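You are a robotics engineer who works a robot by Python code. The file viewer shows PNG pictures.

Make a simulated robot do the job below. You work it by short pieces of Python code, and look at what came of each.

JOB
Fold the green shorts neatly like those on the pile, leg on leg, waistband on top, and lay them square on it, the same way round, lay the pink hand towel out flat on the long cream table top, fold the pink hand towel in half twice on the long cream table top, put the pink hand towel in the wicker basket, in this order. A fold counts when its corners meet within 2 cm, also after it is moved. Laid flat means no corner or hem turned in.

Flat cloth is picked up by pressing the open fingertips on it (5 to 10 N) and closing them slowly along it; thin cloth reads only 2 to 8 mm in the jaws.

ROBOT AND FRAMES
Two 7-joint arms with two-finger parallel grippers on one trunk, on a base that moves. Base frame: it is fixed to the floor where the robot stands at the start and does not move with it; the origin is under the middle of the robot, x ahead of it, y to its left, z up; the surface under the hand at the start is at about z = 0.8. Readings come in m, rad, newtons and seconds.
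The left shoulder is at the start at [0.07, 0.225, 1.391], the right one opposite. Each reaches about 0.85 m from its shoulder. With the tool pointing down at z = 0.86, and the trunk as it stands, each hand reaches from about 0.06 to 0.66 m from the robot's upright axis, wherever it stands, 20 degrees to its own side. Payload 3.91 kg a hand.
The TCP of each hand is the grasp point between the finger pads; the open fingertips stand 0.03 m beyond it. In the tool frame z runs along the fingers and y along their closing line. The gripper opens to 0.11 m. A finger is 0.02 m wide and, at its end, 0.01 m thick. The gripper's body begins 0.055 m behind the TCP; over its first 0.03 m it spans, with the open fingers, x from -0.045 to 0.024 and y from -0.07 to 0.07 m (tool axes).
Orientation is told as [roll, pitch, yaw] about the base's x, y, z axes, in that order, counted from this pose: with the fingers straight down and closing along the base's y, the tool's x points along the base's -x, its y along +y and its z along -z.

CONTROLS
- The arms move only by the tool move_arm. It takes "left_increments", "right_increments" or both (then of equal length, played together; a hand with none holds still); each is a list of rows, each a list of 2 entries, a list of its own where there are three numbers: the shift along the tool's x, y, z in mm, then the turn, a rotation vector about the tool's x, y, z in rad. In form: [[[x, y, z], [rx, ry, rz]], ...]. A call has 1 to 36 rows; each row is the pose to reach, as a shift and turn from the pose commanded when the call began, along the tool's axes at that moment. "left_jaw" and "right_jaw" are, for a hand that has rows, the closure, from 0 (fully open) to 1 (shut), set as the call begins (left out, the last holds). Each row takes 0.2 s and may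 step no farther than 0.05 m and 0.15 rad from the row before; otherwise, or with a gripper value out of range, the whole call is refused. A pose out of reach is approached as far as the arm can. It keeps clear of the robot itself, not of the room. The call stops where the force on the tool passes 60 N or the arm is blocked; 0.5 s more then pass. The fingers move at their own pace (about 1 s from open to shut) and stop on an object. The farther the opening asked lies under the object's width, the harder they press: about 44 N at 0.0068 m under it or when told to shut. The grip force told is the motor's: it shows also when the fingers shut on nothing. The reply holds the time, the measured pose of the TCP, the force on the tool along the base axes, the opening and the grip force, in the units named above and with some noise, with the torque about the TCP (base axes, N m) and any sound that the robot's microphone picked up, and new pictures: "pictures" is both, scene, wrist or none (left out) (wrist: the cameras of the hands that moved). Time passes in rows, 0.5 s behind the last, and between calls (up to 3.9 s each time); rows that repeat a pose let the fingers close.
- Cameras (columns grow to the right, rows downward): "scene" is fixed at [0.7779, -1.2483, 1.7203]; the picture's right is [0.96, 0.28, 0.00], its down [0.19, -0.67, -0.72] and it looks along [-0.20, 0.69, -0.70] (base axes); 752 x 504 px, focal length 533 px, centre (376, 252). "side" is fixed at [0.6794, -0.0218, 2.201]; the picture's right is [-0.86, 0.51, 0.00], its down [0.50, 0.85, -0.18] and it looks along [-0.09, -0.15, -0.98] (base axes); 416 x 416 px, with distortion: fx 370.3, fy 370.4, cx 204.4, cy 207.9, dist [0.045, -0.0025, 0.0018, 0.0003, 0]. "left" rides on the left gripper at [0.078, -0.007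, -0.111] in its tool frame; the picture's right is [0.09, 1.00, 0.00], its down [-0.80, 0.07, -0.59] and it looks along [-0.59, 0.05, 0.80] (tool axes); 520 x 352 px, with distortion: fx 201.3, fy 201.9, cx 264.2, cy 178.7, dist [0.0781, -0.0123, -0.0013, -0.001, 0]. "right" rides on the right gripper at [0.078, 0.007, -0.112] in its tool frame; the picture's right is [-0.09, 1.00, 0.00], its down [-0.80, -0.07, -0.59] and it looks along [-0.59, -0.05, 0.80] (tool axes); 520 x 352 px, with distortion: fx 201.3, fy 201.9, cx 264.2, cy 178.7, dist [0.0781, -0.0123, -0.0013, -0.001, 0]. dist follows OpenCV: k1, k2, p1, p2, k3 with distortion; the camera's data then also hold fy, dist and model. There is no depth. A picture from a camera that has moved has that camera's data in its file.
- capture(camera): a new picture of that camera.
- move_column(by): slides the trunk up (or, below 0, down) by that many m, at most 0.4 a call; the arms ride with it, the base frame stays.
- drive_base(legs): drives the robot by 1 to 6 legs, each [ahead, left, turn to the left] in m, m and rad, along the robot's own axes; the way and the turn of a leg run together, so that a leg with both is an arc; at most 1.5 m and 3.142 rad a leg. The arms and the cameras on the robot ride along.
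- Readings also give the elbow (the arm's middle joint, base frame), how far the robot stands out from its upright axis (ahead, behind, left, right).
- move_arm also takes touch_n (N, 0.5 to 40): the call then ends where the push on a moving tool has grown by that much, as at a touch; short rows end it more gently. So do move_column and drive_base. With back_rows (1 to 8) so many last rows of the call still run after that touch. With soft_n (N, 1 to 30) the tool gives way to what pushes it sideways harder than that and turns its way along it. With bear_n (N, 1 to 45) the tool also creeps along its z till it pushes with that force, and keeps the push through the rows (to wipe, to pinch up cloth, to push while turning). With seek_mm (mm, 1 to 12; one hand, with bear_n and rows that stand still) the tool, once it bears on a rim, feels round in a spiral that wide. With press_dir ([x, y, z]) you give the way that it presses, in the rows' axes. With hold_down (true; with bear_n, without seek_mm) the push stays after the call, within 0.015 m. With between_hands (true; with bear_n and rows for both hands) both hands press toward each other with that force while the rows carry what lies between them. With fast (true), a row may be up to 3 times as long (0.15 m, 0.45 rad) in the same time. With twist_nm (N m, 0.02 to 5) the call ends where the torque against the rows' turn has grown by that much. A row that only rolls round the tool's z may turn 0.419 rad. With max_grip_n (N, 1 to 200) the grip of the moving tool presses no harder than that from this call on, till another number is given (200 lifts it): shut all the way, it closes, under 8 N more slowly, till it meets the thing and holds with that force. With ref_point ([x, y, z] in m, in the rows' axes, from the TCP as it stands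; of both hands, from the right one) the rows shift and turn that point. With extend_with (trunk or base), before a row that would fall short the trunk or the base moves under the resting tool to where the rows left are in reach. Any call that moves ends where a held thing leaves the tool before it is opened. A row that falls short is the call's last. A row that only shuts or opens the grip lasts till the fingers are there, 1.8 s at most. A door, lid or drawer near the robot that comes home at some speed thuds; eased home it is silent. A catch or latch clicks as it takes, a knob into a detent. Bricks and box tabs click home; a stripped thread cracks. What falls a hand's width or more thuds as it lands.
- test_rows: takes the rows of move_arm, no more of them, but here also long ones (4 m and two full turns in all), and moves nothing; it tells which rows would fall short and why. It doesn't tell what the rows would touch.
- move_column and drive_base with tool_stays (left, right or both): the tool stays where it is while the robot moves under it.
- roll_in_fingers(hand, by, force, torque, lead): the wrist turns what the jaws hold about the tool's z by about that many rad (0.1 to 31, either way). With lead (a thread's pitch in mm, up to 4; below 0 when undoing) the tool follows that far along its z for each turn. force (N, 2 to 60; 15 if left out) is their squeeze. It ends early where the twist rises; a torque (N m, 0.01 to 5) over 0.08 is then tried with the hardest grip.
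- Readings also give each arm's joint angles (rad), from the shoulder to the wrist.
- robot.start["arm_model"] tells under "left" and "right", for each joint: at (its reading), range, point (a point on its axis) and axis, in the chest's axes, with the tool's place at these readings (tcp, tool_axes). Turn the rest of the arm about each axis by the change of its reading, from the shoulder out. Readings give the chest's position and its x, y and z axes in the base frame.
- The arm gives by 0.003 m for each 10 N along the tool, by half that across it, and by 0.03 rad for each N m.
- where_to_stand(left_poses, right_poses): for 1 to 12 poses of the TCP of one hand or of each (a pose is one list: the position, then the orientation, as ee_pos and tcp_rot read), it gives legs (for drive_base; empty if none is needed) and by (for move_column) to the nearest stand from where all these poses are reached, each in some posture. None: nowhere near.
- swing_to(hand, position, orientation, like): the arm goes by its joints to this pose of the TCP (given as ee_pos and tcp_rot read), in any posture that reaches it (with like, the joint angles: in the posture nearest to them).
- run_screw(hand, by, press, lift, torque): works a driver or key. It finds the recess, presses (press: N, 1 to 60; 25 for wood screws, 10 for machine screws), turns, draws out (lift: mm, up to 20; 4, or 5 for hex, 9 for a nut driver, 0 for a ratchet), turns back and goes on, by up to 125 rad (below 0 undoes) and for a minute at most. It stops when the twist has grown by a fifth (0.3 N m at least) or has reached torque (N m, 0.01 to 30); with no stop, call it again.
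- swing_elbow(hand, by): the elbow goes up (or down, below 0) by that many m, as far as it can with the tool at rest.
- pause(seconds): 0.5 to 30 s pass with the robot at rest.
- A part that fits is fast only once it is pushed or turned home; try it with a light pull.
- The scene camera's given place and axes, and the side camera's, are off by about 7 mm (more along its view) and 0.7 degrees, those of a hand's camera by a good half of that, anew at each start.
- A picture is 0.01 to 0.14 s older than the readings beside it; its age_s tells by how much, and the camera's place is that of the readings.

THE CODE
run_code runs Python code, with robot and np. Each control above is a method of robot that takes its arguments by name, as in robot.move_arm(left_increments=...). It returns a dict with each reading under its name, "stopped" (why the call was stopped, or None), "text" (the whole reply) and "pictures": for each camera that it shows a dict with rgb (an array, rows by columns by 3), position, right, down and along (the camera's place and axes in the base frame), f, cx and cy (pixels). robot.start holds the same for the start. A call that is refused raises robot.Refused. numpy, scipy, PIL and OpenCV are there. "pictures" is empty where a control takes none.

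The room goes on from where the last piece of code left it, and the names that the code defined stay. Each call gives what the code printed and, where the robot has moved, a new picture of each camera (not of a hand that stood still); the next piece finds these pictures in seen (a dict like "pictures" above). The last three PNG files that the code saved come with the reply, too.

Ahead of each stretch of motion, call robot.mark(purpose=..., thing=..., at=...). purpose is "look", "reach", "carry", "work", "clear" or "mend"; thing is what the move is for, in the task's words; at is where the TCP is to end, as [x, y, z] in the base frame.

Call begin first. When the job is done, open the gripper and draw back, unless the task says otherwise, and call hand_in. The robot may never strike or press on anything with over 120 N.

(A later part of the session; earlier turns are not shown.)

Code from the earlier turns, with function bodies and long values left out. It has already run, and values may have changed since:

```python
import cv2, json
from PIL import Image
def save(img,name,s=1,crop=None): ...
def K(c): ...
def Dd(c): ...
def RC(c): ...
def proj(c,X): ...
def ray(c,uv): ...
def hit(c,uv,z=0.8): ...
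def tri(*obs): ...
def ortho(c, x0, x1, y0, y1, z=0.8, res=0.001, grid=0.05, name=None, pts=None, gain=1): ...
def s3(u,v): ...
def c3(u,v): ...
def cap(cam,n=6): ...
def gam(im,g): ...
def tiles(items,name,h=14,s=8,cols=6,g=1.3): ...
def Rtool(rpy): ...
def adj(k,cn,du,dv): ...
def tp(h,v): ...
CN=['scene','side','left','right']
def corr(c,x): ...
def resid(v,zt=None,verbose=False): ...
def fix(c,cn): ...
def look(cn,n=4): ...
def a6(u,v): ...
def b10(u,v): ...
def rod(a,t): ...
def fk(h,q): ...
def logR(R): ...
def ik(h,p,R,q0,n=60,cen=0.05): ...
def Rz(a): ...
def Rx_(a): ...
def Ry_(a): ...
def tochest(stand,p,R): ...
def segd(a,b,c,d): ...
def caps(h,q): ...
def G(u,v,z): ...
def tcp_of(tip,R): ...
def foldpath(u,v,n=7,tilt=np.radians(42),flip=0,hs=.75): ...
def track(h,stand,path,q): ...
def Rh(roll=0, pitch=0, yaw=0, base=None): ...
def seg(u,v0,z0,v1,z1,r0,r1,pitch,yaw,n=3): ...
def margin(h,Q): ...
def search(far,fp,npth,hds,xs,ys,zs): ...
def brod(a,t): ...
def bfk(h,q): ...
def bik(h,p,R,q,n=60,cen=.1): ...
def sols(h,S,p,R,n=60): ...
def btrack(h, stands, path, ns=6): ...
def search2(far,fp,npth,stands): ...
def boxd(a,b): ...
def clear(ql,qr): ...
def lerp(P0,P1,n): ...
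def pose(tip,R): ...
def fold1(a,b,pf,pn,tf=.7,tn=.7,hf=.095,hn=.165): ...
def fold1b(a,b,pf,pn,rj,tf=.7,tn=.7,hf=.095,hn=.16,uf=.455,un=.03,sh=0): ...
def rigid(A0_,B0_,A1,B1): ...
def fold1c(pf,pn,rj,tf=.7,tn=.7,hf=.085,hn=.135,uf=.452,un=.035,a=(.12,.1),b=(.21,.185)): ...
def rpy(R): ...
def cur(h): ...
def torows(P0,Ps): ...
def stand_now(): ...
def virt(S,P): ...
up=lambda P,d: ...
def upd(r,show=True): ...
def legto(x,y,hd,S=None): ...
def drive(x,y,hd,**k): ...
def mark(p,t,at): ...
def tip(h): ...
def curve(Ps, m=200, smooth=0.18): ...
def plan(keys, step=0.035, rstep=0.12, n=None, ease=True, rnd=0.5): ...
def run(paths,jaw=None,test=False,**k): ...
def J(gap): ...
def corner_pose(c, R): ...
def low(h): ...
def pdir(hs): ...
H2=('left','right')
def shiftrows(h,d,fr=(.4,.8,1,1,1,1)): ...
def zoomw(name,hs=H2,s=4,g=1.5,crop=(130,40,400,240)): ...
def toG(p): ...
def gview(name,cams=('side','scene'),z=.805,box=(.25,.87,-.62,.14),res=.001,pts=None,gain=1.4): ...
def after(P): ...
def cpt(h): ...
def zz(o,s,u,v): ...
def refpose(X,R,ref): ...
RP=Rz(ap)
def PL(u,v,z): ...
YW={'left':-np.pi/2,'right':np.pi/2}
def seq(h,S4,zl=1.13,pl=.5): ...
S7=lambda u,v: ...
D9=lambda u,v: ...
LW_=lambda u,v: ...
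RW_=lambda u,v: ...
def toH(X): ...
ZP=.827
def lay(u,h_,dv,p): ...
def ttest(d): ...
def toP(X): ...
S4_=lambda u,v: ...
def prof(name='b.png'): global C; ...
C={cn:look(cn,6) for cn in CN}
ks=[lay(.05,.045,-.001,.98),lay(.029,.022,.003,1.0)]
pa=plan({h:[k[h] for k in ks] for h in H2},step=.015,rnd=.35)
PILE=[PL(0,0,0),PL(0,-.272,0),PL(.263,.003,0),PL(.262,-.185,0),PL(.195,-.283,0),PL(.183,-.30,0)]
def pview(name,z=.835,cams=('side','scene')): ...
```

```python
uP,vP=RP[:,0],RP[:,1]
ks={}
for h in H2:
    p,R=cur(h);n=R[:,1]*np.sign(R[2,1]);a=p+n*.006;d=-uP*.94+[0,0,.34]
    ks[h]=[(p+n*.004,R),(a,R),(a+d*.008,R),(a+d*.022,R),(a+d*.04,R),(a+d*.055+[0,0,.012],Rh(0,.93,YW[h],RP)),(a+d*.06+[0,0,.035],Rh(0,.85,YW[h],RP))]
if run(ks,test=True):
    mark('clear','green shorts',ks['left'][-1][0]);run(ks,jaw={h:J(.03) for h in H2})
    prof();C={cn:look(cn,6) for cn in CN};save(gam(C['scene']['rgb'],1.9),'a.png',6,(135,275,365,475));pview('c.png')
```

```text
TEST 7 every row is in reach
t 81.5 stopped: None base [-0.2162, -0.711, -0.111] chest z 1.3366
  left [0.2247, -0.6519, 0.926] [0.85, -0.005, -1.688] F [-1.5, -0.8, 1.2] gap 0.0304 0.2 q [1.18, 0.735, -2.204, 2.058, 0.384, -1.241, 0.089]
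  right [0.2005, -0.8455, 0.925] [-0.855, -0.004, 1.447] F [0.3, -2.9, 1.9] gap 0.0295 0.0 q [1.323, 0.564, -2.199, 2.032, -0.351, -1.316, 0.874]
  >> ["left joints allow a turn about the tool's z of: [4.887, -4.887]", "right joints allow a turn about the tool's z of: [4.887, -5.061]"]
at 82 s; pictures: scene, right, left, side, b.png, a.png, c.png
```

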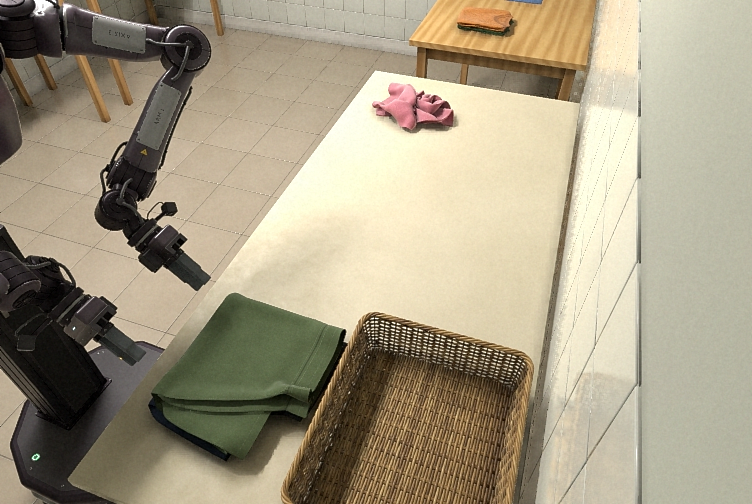

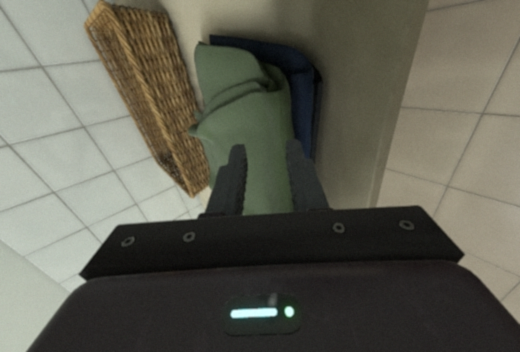

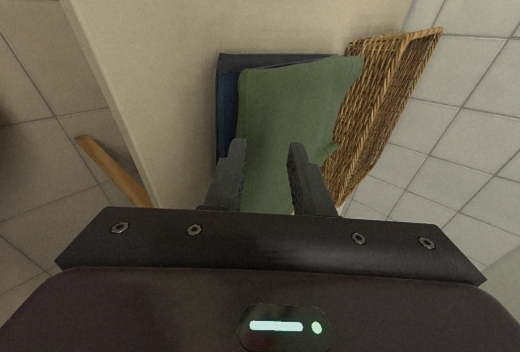

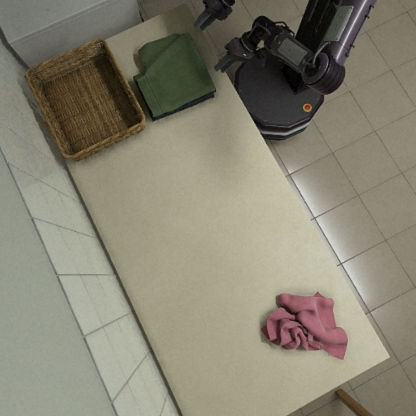

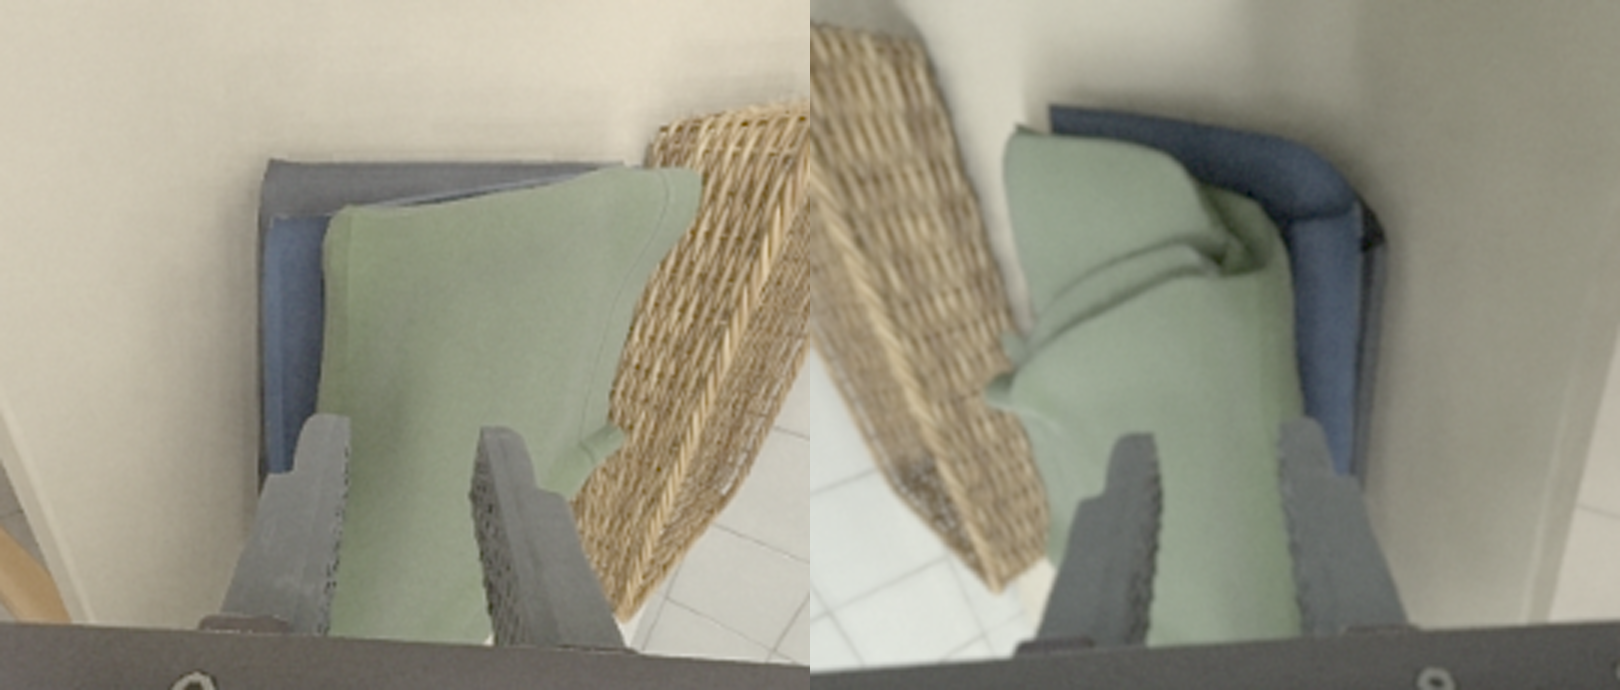

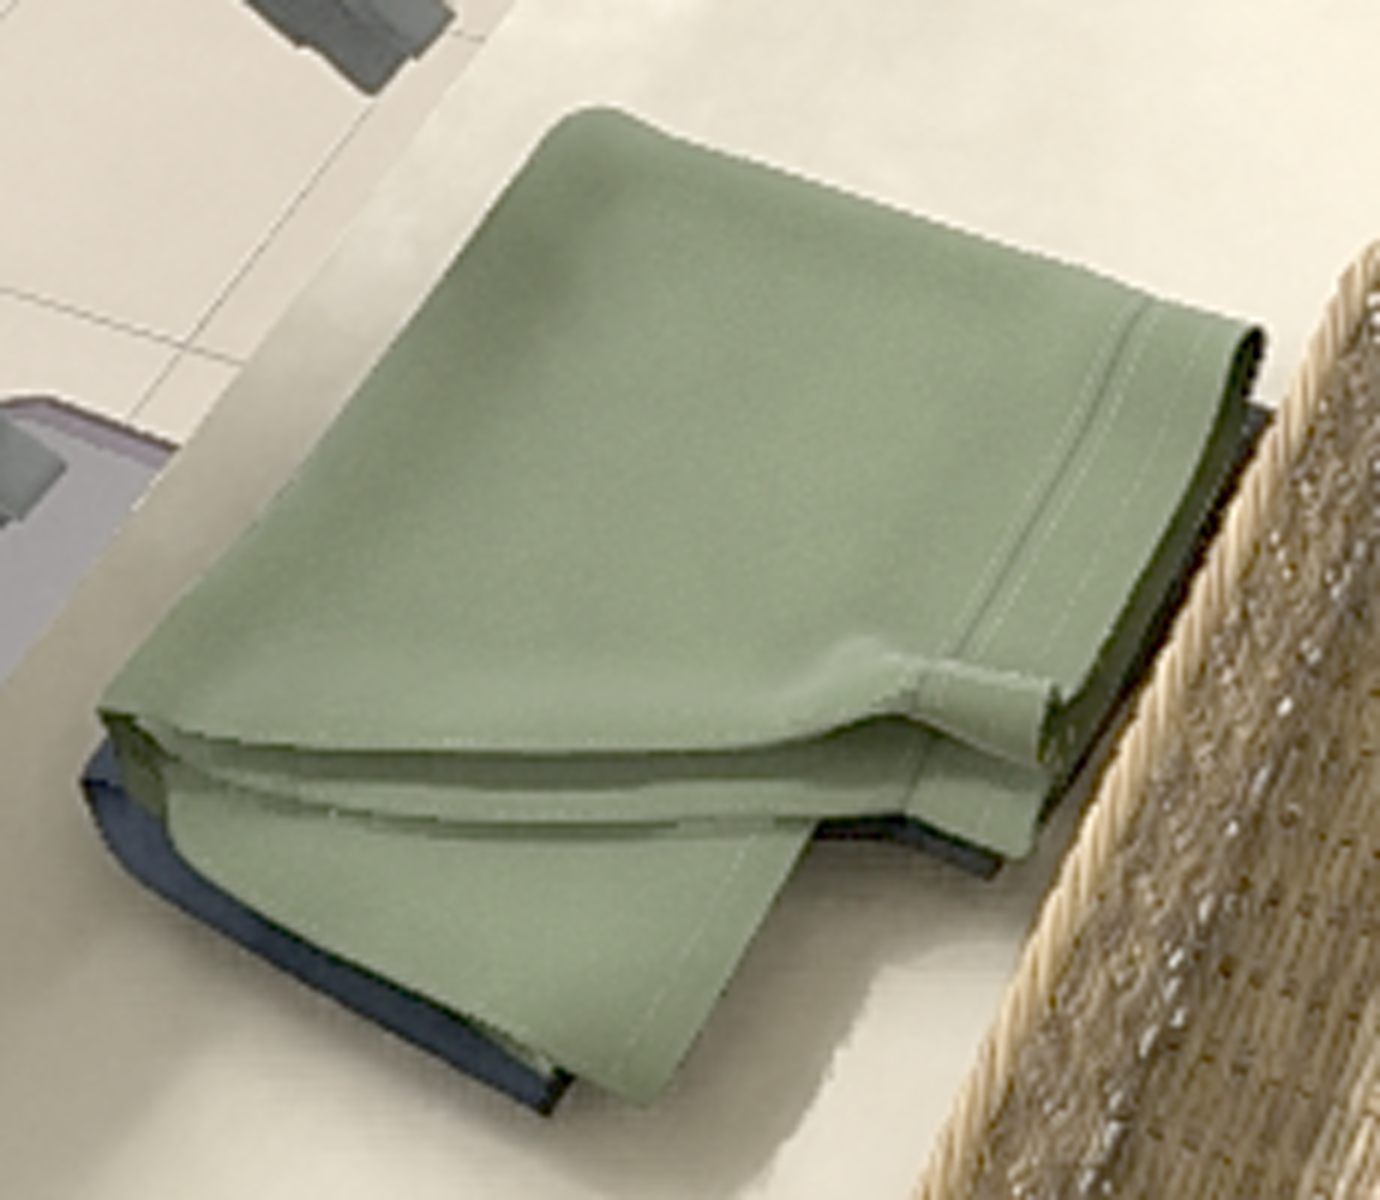

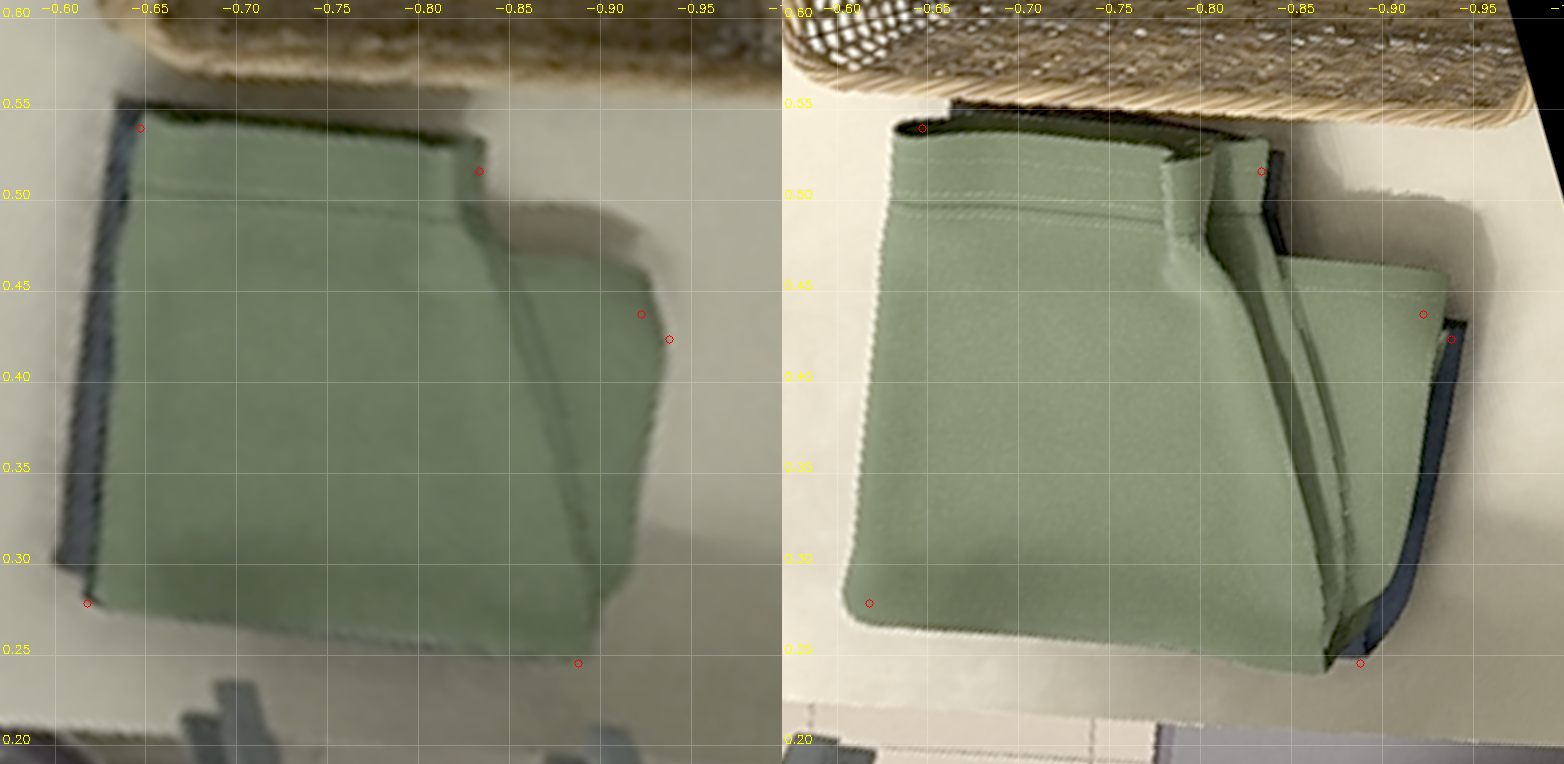

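```python
A6=lambda u,v:zz((135,275),6,u,v);WL=lambda u,v:zz((130,0),3,u,v);WR=lambda u,v:zz((130,0),3,u-810,v)
save(gam(C['side']['rgb'],1.9),'a.png',14,(125,25,195,95))
save(gam(C['scene']['rgb'],2.1),'b.png',12,(150,385,260,470))
save(gam(C['right']['rgb'],2.2),'c.png',8,(175,20,335,150))
for n,o in [('R hem',[('scene',A6(643,1108)),('right',WR(1018,124))]),
            ('L waist tip',[('scene',A6(1052,685)),('right',WR(986,390)),('left',WL(623,425))]),
            ('R waist',[('scene',A6(1028,858)),('right',WR(1003,338))]),
            ('crease R',[('scene',A6(100,712)),('right',WR(1285,255))]),
            ]:
    X,e=tri(*[(C[c],uv) for c,uv in o]);print(n,toP(X),e)
for z in(.822,.83): print(toP(hit(C['scene'],A6(548,1080),z)),toP(hit(C['scene'],A6(1028,858),z)),toP(hit(C['scene'],A6(643,1108),z)))
```

```text
R hem [ 0.2119 -0.2957 -0.0053] [array([-1.5,  2.6]), array([0.1, 3.8])]
L waist tip [ 0.2745 -0.1494  0.0327] [array([1.2, 3.7]), array([1.4, 4.7]), array([-0.1,  2.6])]
R waist [ 0.2808 -0.1859  0.0078] [array([-0.1,  0.2]), array([-0. ,  0.2])]
crease R [ 0.0046 -0.2645  0.0219] [array([-1.6,  2.6]), array([-1.3,  6.2])]
[ 0.1823 -0.2947 -0.005 ] [ 0.2765 -0.1801 -0.005 ] [ 0.2119 -0.291  -0.005 ]
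[ 0.1858 -0.2971  0.003 ] [ 0.2792 -0.1835  0.003 ] [ 0.2151 -0.2935  0.003 ]
at 82 s; pictures: a.png, b.png, c.png
```

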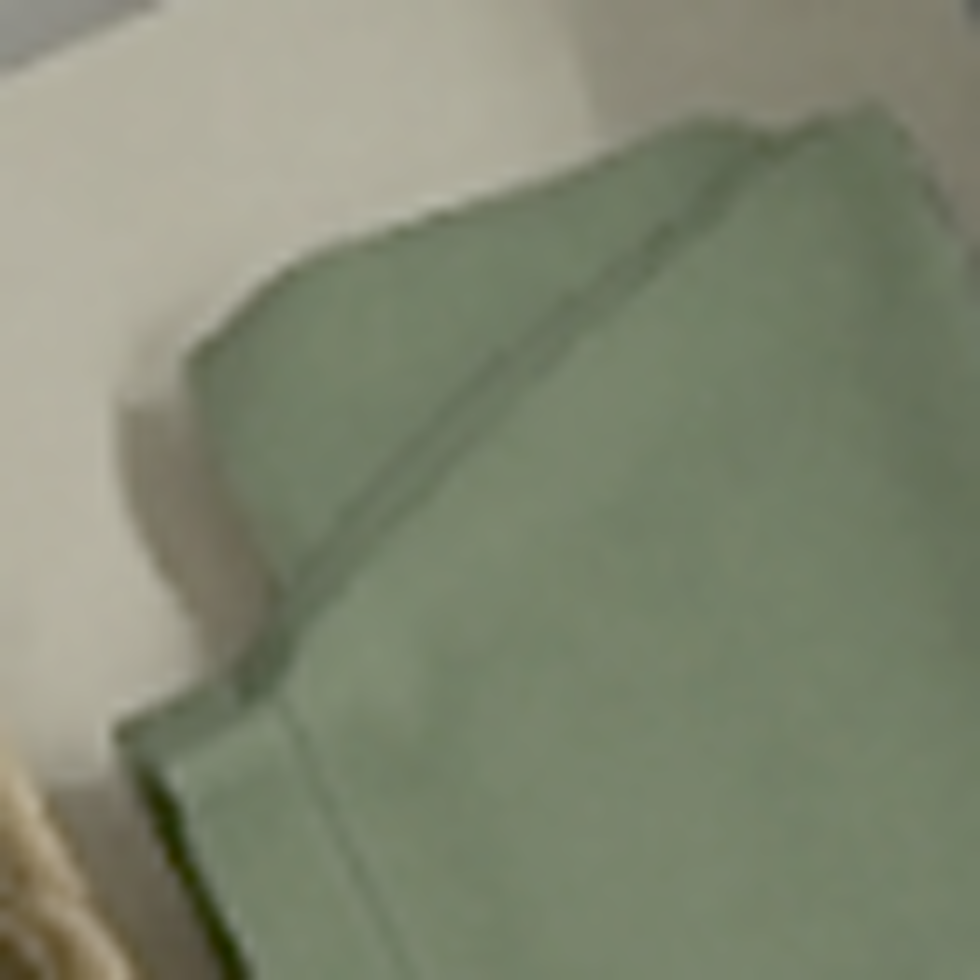

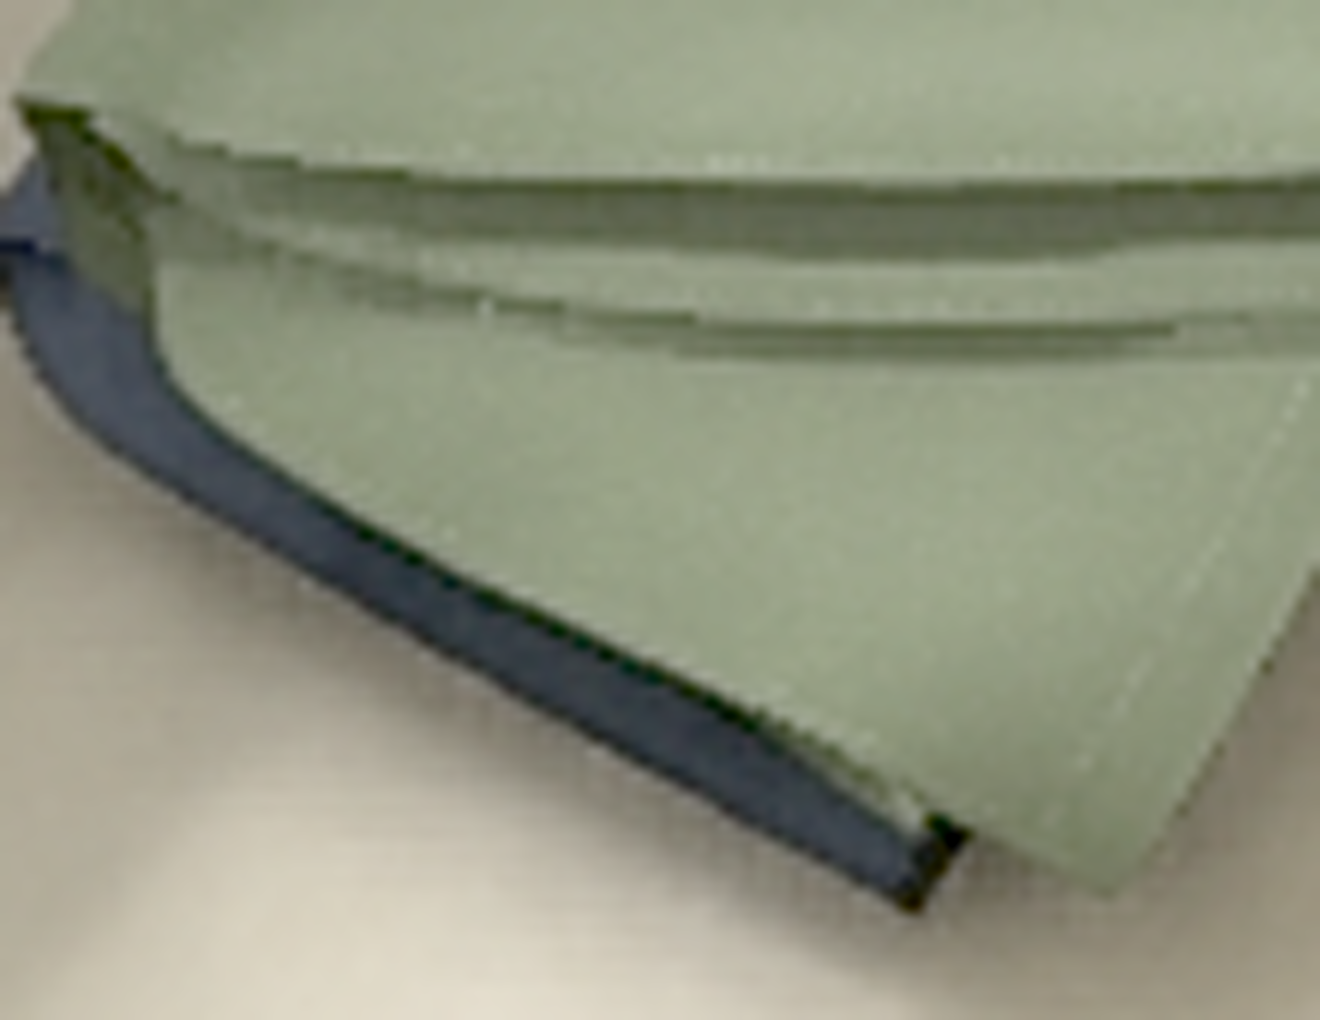

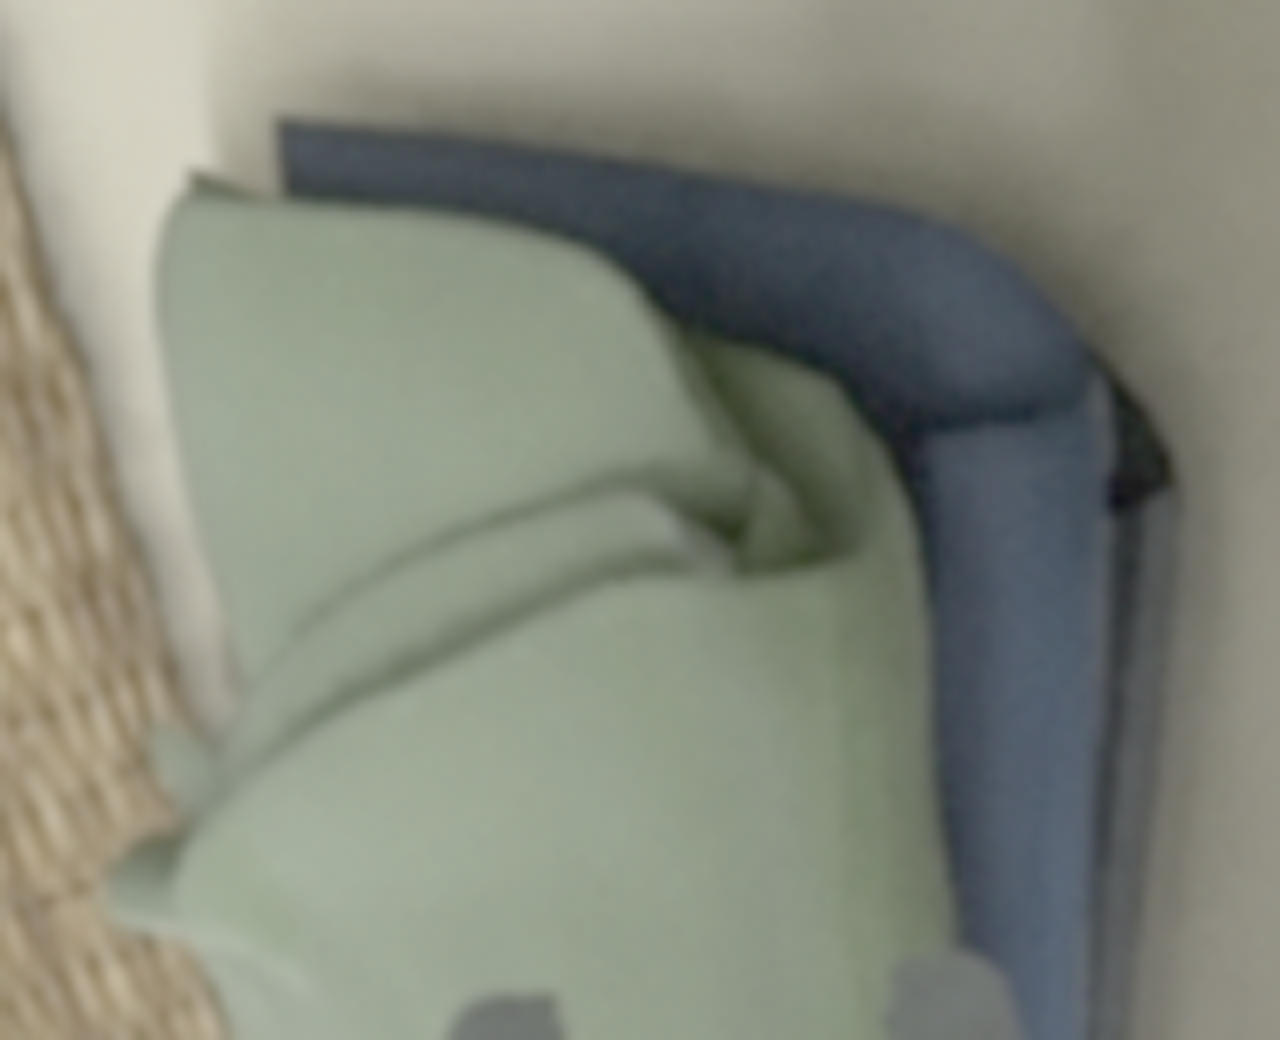

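```python
print('wall foot',hit(C['side'],(141,20),0),hit(C['side'],(100,33),0))
def Rside(tilt,yaw=0,flip=False):
    # fingers point to +v, 'tilt' below level; closing line near upright; camera on the far side
    return RP@Rz(np.pi/2+yaw)@Rh(0,np.pi/2-tilt,-np.pi/2 if flip else np.pi/2,np.eye(3))
print(Rside(.49))
def PH(u,v,h_): return PL(u,v,ZP+h_)
for flip in (False,True):
  for yaw in (0,-.3):
    R=Rside(.49,yaw,flip)
    seqq=[pose(PH(.02,-.34,.075),Rside(.6,yaw-.6,flip)),pose(PH(.08,-.335,.035),R),pose(PH(.08,-.27,.012),R),pose(PH(.05,-.27,.03),R),pose(PH(.05,-.33,.05),R),pose(PH(.25,-.2,.07),Rside(.9,0,flip)),pose(PH(.25,-.155,.015),Rside(.9,0,flip)),pose(PH(.25,-.1,.11),Rside(-.1,0,flip))]
    print(flip,yaw,ttest({'right':seqq})[:260])
```

```text
wall foot [ 0.2032 -1.6549  0.    ] [ 0.4792 -1.7081  0.    ]
[[ 0.9925 -0.0574  0.1075]
 [-0.1219 -0.4671  0.8758]
 [-0.     -0.8823 -0.4706]]
False 0 right hand would fall short: row 6, 7, 8 (row 6: the arm is stretched; short by 0.075 m and 0.122 rad; the last pose is in reach with the trunk moved by -0.4 m; with extend_with the robot looks for a place from which the rows are in reach)
False -0.3 right hand would fall short: row 6, 7, 8 (row 6: the arm is stretched; short by 0.059 m and 0.122 rad; the last pose is in reach with the trunk moved by -0.4 m; with extend_with the robot looks for a place from which the rows are in reach)
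True 0 right hand would fall short: row 6, 7, 8 (row 6: the arm is stretched; short by 0.08 m and 0.14 rad; the last pose is in reach with the trunk moved by -0.4 m; with extend_with the robot looks for a place from which the rows are in reach)
True -0.3 right hand would fall short: row 6, 7, 8 (row 6: the arm is stretched; short by 0.059 m and 0.122 rad; the last pose is in reach with the trunk moved by -0.4 m; with extend_with the robot looks for a place from which the rows are in reach)
at 82 s; pictures: scene, side
```

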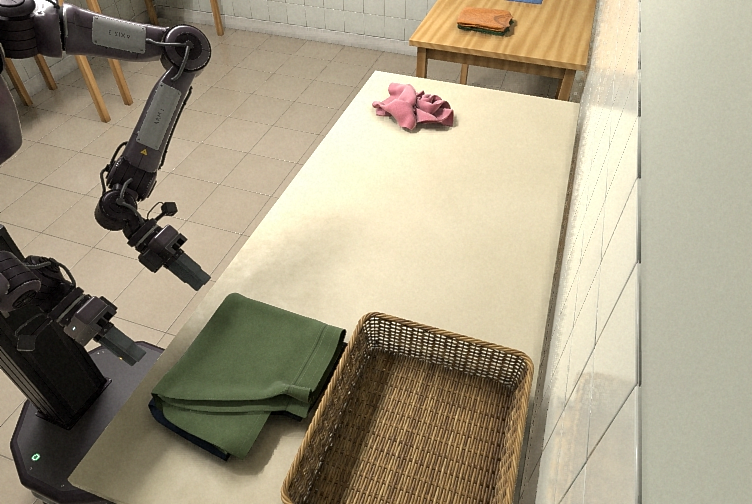

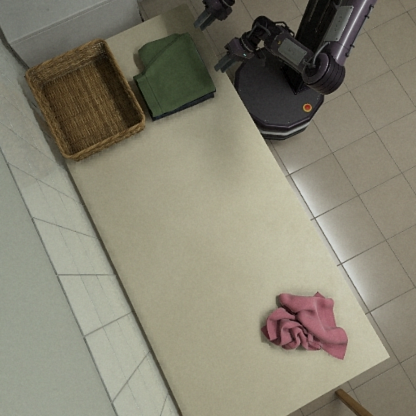

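```python
for xb,yb in [(-.08,-.72),(-.03,-.72),(-.06,-.79)]:
 for z in (1.336,1.25):
  for flip in (True,):
    S=(xb,yb,-.111,z);R=Rside(.49,-.15,flip)
    seqq=[pose(PH(.1,-.33,.085),Rside(.8,-.5,flip)),pose(PH(.08,-.335,.035),R),pose(PH(.08,-.27,.012),R),pose(PH(.05,-.27,.03),R),pose(PH(.05,-.33,.05),R),pose(PH(.25,-.2,.07),Rside(.9,-.1,flip)),pose(PH(.25,-.155,.015),Rside(.9,-.1,flip)),pose(PH(.25,-.1,.11),Rside(.3,-.1,flip)),pose(PH(.25,-.1,.12),Rside(-.1,-.1,flip))]
    print(S,ttest({'right':[virt(S,p) for p in seqq]})[:260])
```

```text
(-0.08, -0.72, -0.111, 1.336) every row is in reach
(-0.08, -0.72, -0.111, 1.25) every row is in reach
(-0.03, -0.72, -0.111, 1.336) every row is in reach
(-0.03, -0.72, -0.111, 1.25) every row is in reach
(-0.06, -0.79, -0.111, 1.336) every row is in reach
(-0.06, -0.79, -0.111, 1.25) every row is in reach
at 82 s; pictures: scene, side
```

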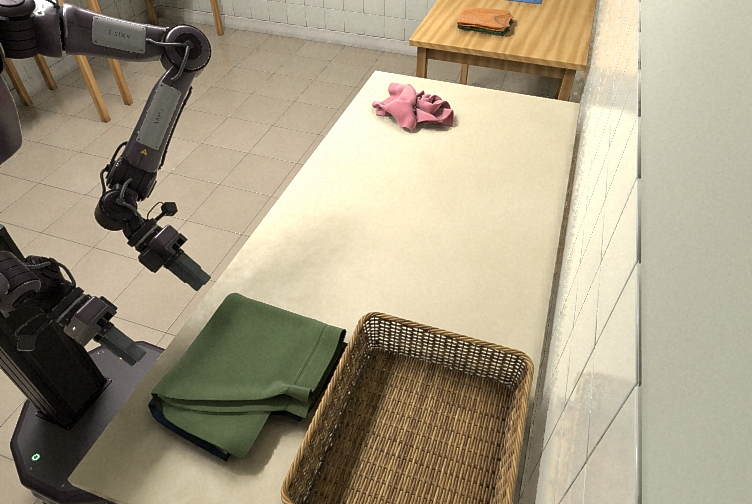

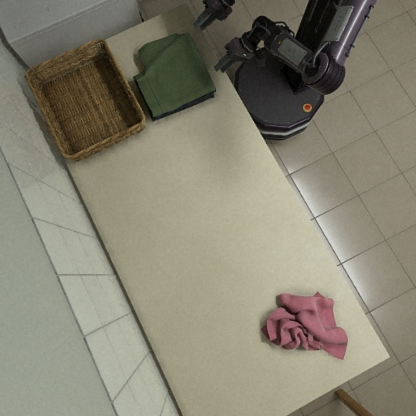

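```python
def gpts(P,gap):
    p,R=P;L=[[x,y,z] for x in(-.045,.024) for y in(-.07,.07) for z in(-.055,-.085)]
    L+=[[x,y,z] for x in(.06,.1) for y in(-.025,.025) for z in(-.095,-.13)]
    L+=[[x,y,-.135] for x,y in[(.045,0),(-.045,0),(0,.045),(0,-.045)]]+[[x,y,-.19] for x,y in[(.05,0),(-.05,0),(0,.05),(0,-.05)]]
    return p+np.array(L)@R.T
def ground(X):
    q=toP(X)
    if q[0]>.29 and -.36<q[1]<.04: return .892
    if -.01<q[0]<.28 and -.31<q[1]<.01: return .862
    return .80
def bodyclear(path,gap=.03): return round(min(min(x[2]-ground(x) for x in gpts(P,gap)) for P in path),3)
mark('mend','green shorts',PH(.08,-.335,.035))
drive(-.07,-.72,-.111)
RS=Rside(.49,-.15,True)
pa=plan({'right':[pose(PH(.1,-.31,.11),Rside(.8,-.5,True)),pose(PH(.075,-.335,.03),RS)]},step=.04,rstep=.135)
print(bodyclear(pa['right']))
if run(pa,test=True) and bodyclear(pa['right'])>.008:
    run(pa);C={cn:look(cn,5) for cn in CN};save(gam(C['right']['rgb'],2.0),'a.png',3,(0,0,520,250))
```

```text
t 83.6 stopped: None base [-0.0715, -0.7233, -0.112] chest z 1.3366
  left [0.3745, -0.6618, 0.9254] [0.848, -0.005, -1.689] F [-1.9, -1.2, 1.8] gap 0.0304 0.1 q [1.18, 0.737, -2.203, 2.058, 0.382, -1.241, 0.091]
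  right [0.35, -0.8555, 0.9246] [-0.855, -0.003, 1.443] F [-1.3, -2.2, 1.2] gap 0.0295 0.1 q [1.323, 0.564, -2.199, 2.032, -0.351, -1.316, 0.874]
0.035
TEST 24 every row is in reach
t 88.9 stopped: None base [-0.0714, -0.7233, -0.112] chest z 1.3367
  left [0.3731, -0.6627, 0.9258] [0.85, -0.005, -1.689] F [-0.8, -1.0, 1.7] gap 0.0304 0.1 q [1.18, 0.735, -2.204, 2.056, 0.384, -1.239, 0.091]
  right [0.3038, -0.9858, 0.8717] [1.086, 0.0, -0.272] F [4.1, 1.3, 0.4] gap 0.0295 0.0 q [0.478, 1.134, -1.22, 1.497, -0.485, 0.693, 1.957]
  >> ["right joints allow a turn about the tool's z of: [1.571, -5.585]"]
at 89 s; pictures: scene, right, left, side, a.png
```

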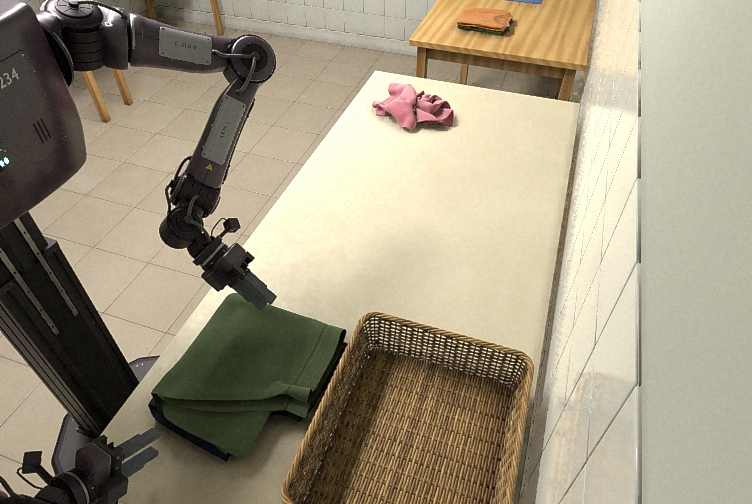

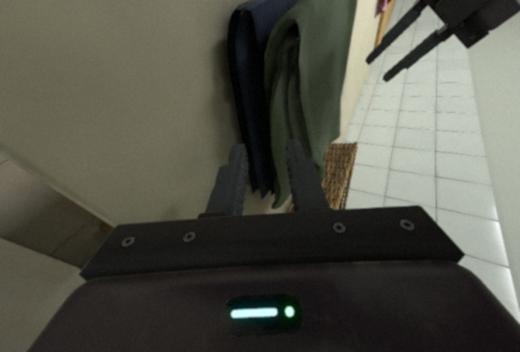

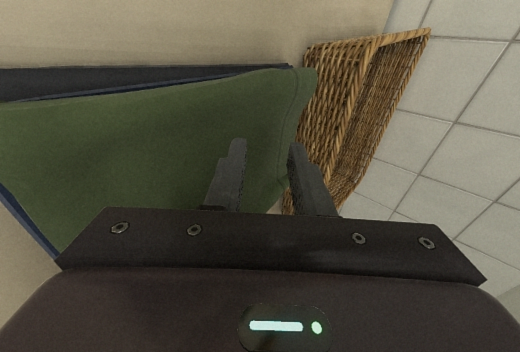

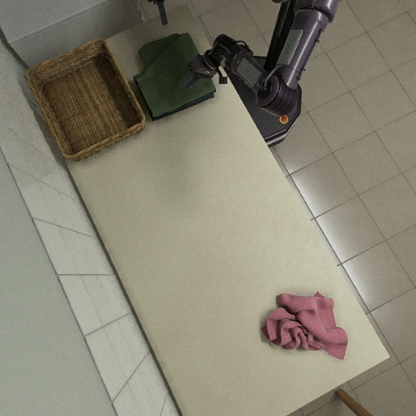

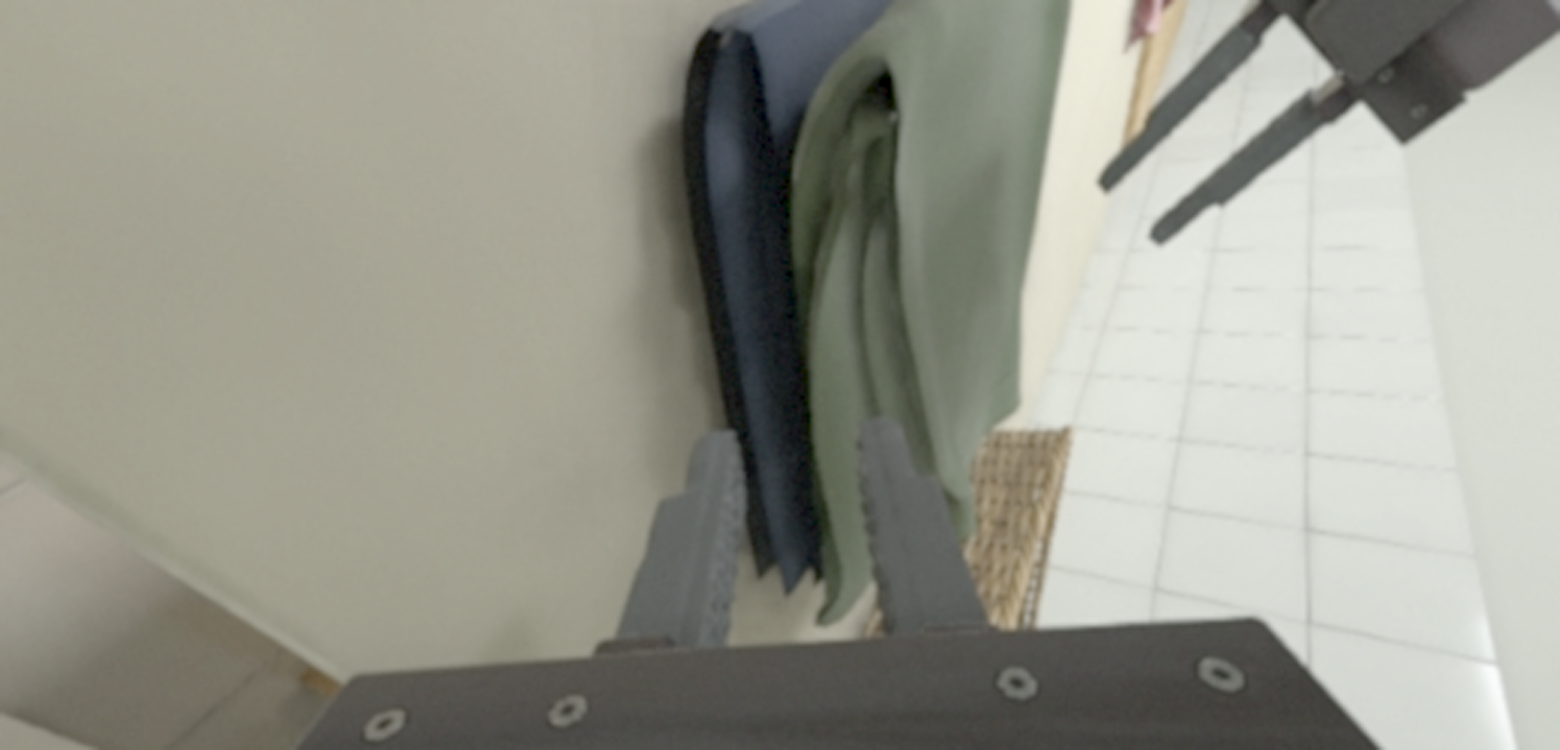

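```python
def rv(c,name,crop,s=7,g=2.2,pts=()):
    im=cv2.resize(gam(c['rgb'],g)[crop[1]:crop[3],crop[0]:crop[2]],None,fx=s,fy=s,interpolation=cv2.INTER_CUBIC)
    im=cv2.addWeighted(im,1.8,cv2.GaussianBlur(im,(0,0),s*1.5),-.8,0)
    for p in pts:
        u=(proj(c,p)-crop[:2]+.5)*s-.5;cv2.circle(im,(int(round(u[0])),int(round(u[1]))),4,(255,0,0),1)
    Image.fromarray(np.ascontiguousarray(np.rot90(im))).save(name)
C['right']=look('right',12)
rv(C['right'],'a.png',(215,0,345,220),pts=[PH(.058,-.288,.017),PH(.18,-.296,.012),PH(.183,-.295,-.003),PH(.212,-.293,-.005),PH(.0046,-.2645,.022)])
# scene edge points of the inner leg, met with the hand camera's edge line
B12=lambda u,v:zz((150,385),12,u,v)
for uv in [(150,250),(160,360),(230,440),(400,560),(600,650),(800,740)]:
    print(uv,[(toP(hit(C['scene'],B12(*uv),ZP+h_)).round(3),proj(C['right'],hit(C['scene'],B12(*uv),ZP+h_)).round(0)) for h_ in(.005,.012,.02)])
```

```text
(150, 250) [(array([ 0.027, -0.265,  0.005]), array([268.,  53.])), (array([ 0.031, -0.268,  0.012]), array([275.,  60.])), (array([ 0.036, -0.271,  0.02 ]), array([283.,  67.]))]
(160, 360) [(array([ 0.04 , -0.28 ,  0.005]), array([263.,  76.])), (array([ 0.044, -0.282,  0.012]), array([270.,  83.])), (array([ 0.049, -0.284,  0.02 ]), array([277.,  90.]))]
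(230, 440) [(array([ 0.058, -0.286,  0.005]), array([263., 101.])), (array([ 0.062, -0.288,  0.012]), array([269., 107.])), (array([ 0.067, -0.291,  0.02 ]), array([277., 114.]))]
(400, 560) [(array([ 0.093, -0.292,  0.005]), array([266., 137.])), (array([ 0.097, -0.294,  0.012]), array([271., 143.])), (array([ 0.101, -0.296,  0.02 ]), array([278., 149.]))]
(600, 650) [(array([ 0.128, -0.292,  0.005]), array([270., 164.])), (array([ 0.132, -0.294,  0.012]), array([275., 168.])), (array([ 0.136, -0.296,  0.02 ]), array([281., 174.]))]
(800, 740) [(array([ 0.163, -0.292,  0.005]), array([274., 185.])), (array([ 0.166, -0.294,  0.012]), array([279., 189.])), (array([ 0.17 , -0.296,  0.02 ]), array([284., 194.]))]
at 89 s; pictures: a.png
```

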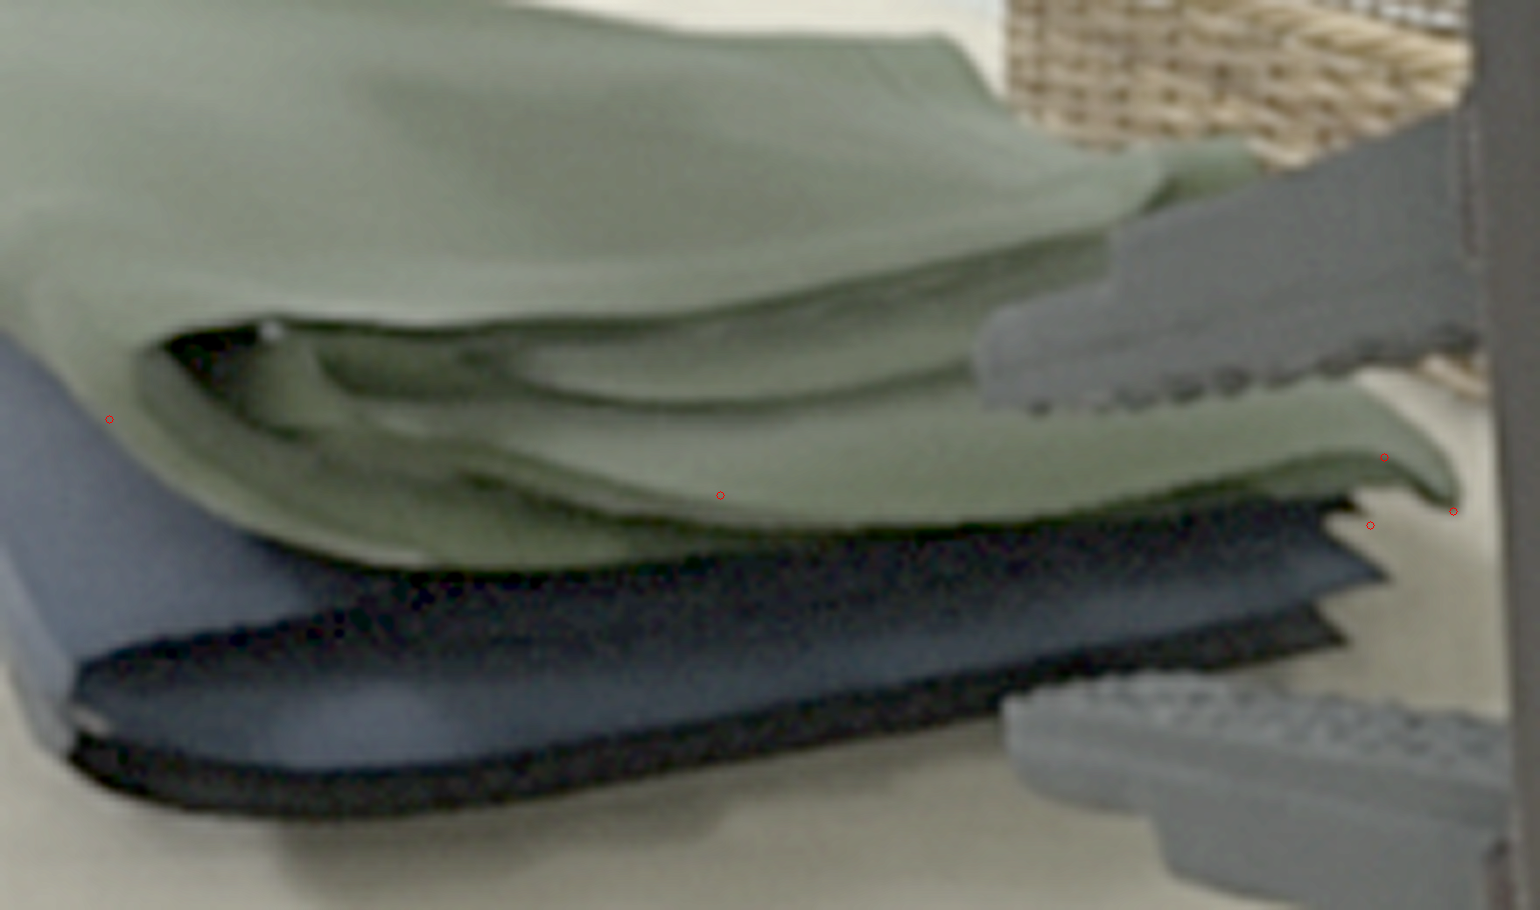

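```python
RS=Rside(.40,-.12,True);print(RS[:,1])
lf_=[0,-.015,.03]  # lower pad's tip
ks=[refpose(PH(.085,-.312,.004),RS,lf_),refpose(PH(.088,-.279,.004),RS,lf_)]
pa=plan({'right':ks},step=.012,rnd=.25);print(bodyclear(pa['right']))
if run(pa,test=True):
    mark('mend','green shorts',ks[-1][0]);run(pa)
    C['right']=look('right',8);rv(C['right'],'a.png',(205,0,335,220));save(gam(look('scene')['rgb'],2.1),'b.png',8,(110,375,260,490))
```

```text
[0.0934 0.3781 0.9211]
0.013
TEST 8 every row is in reach
t 90.9 stopped: None base [-0.0714, -0.7233, -0.112] chest z 1.3367
  left [0.373, -0.663, 0.9259] [0.85, -0.003, -1.691] F [-0.9, -1.1, 1.9] gap 0.0304 0.0 q [1.18, 0.735, -2.204, 2.056, 0.384, -1.239, 0.091]
  right [0.3268, -0.9276, 0.8564] [1.162, -0.003, -0.243] F [1.4, -2.6, 3.2] gap 0.0293 0.0 q [0.497, 0.958, -1.225, 1.398, -0.494, 0.688, 1.929]
  >> ["right joints allow a turn about the tool's z of: [1.571, -5.76]"]
at 91 s; pictures: scene, right, side, a.png, b.png
```

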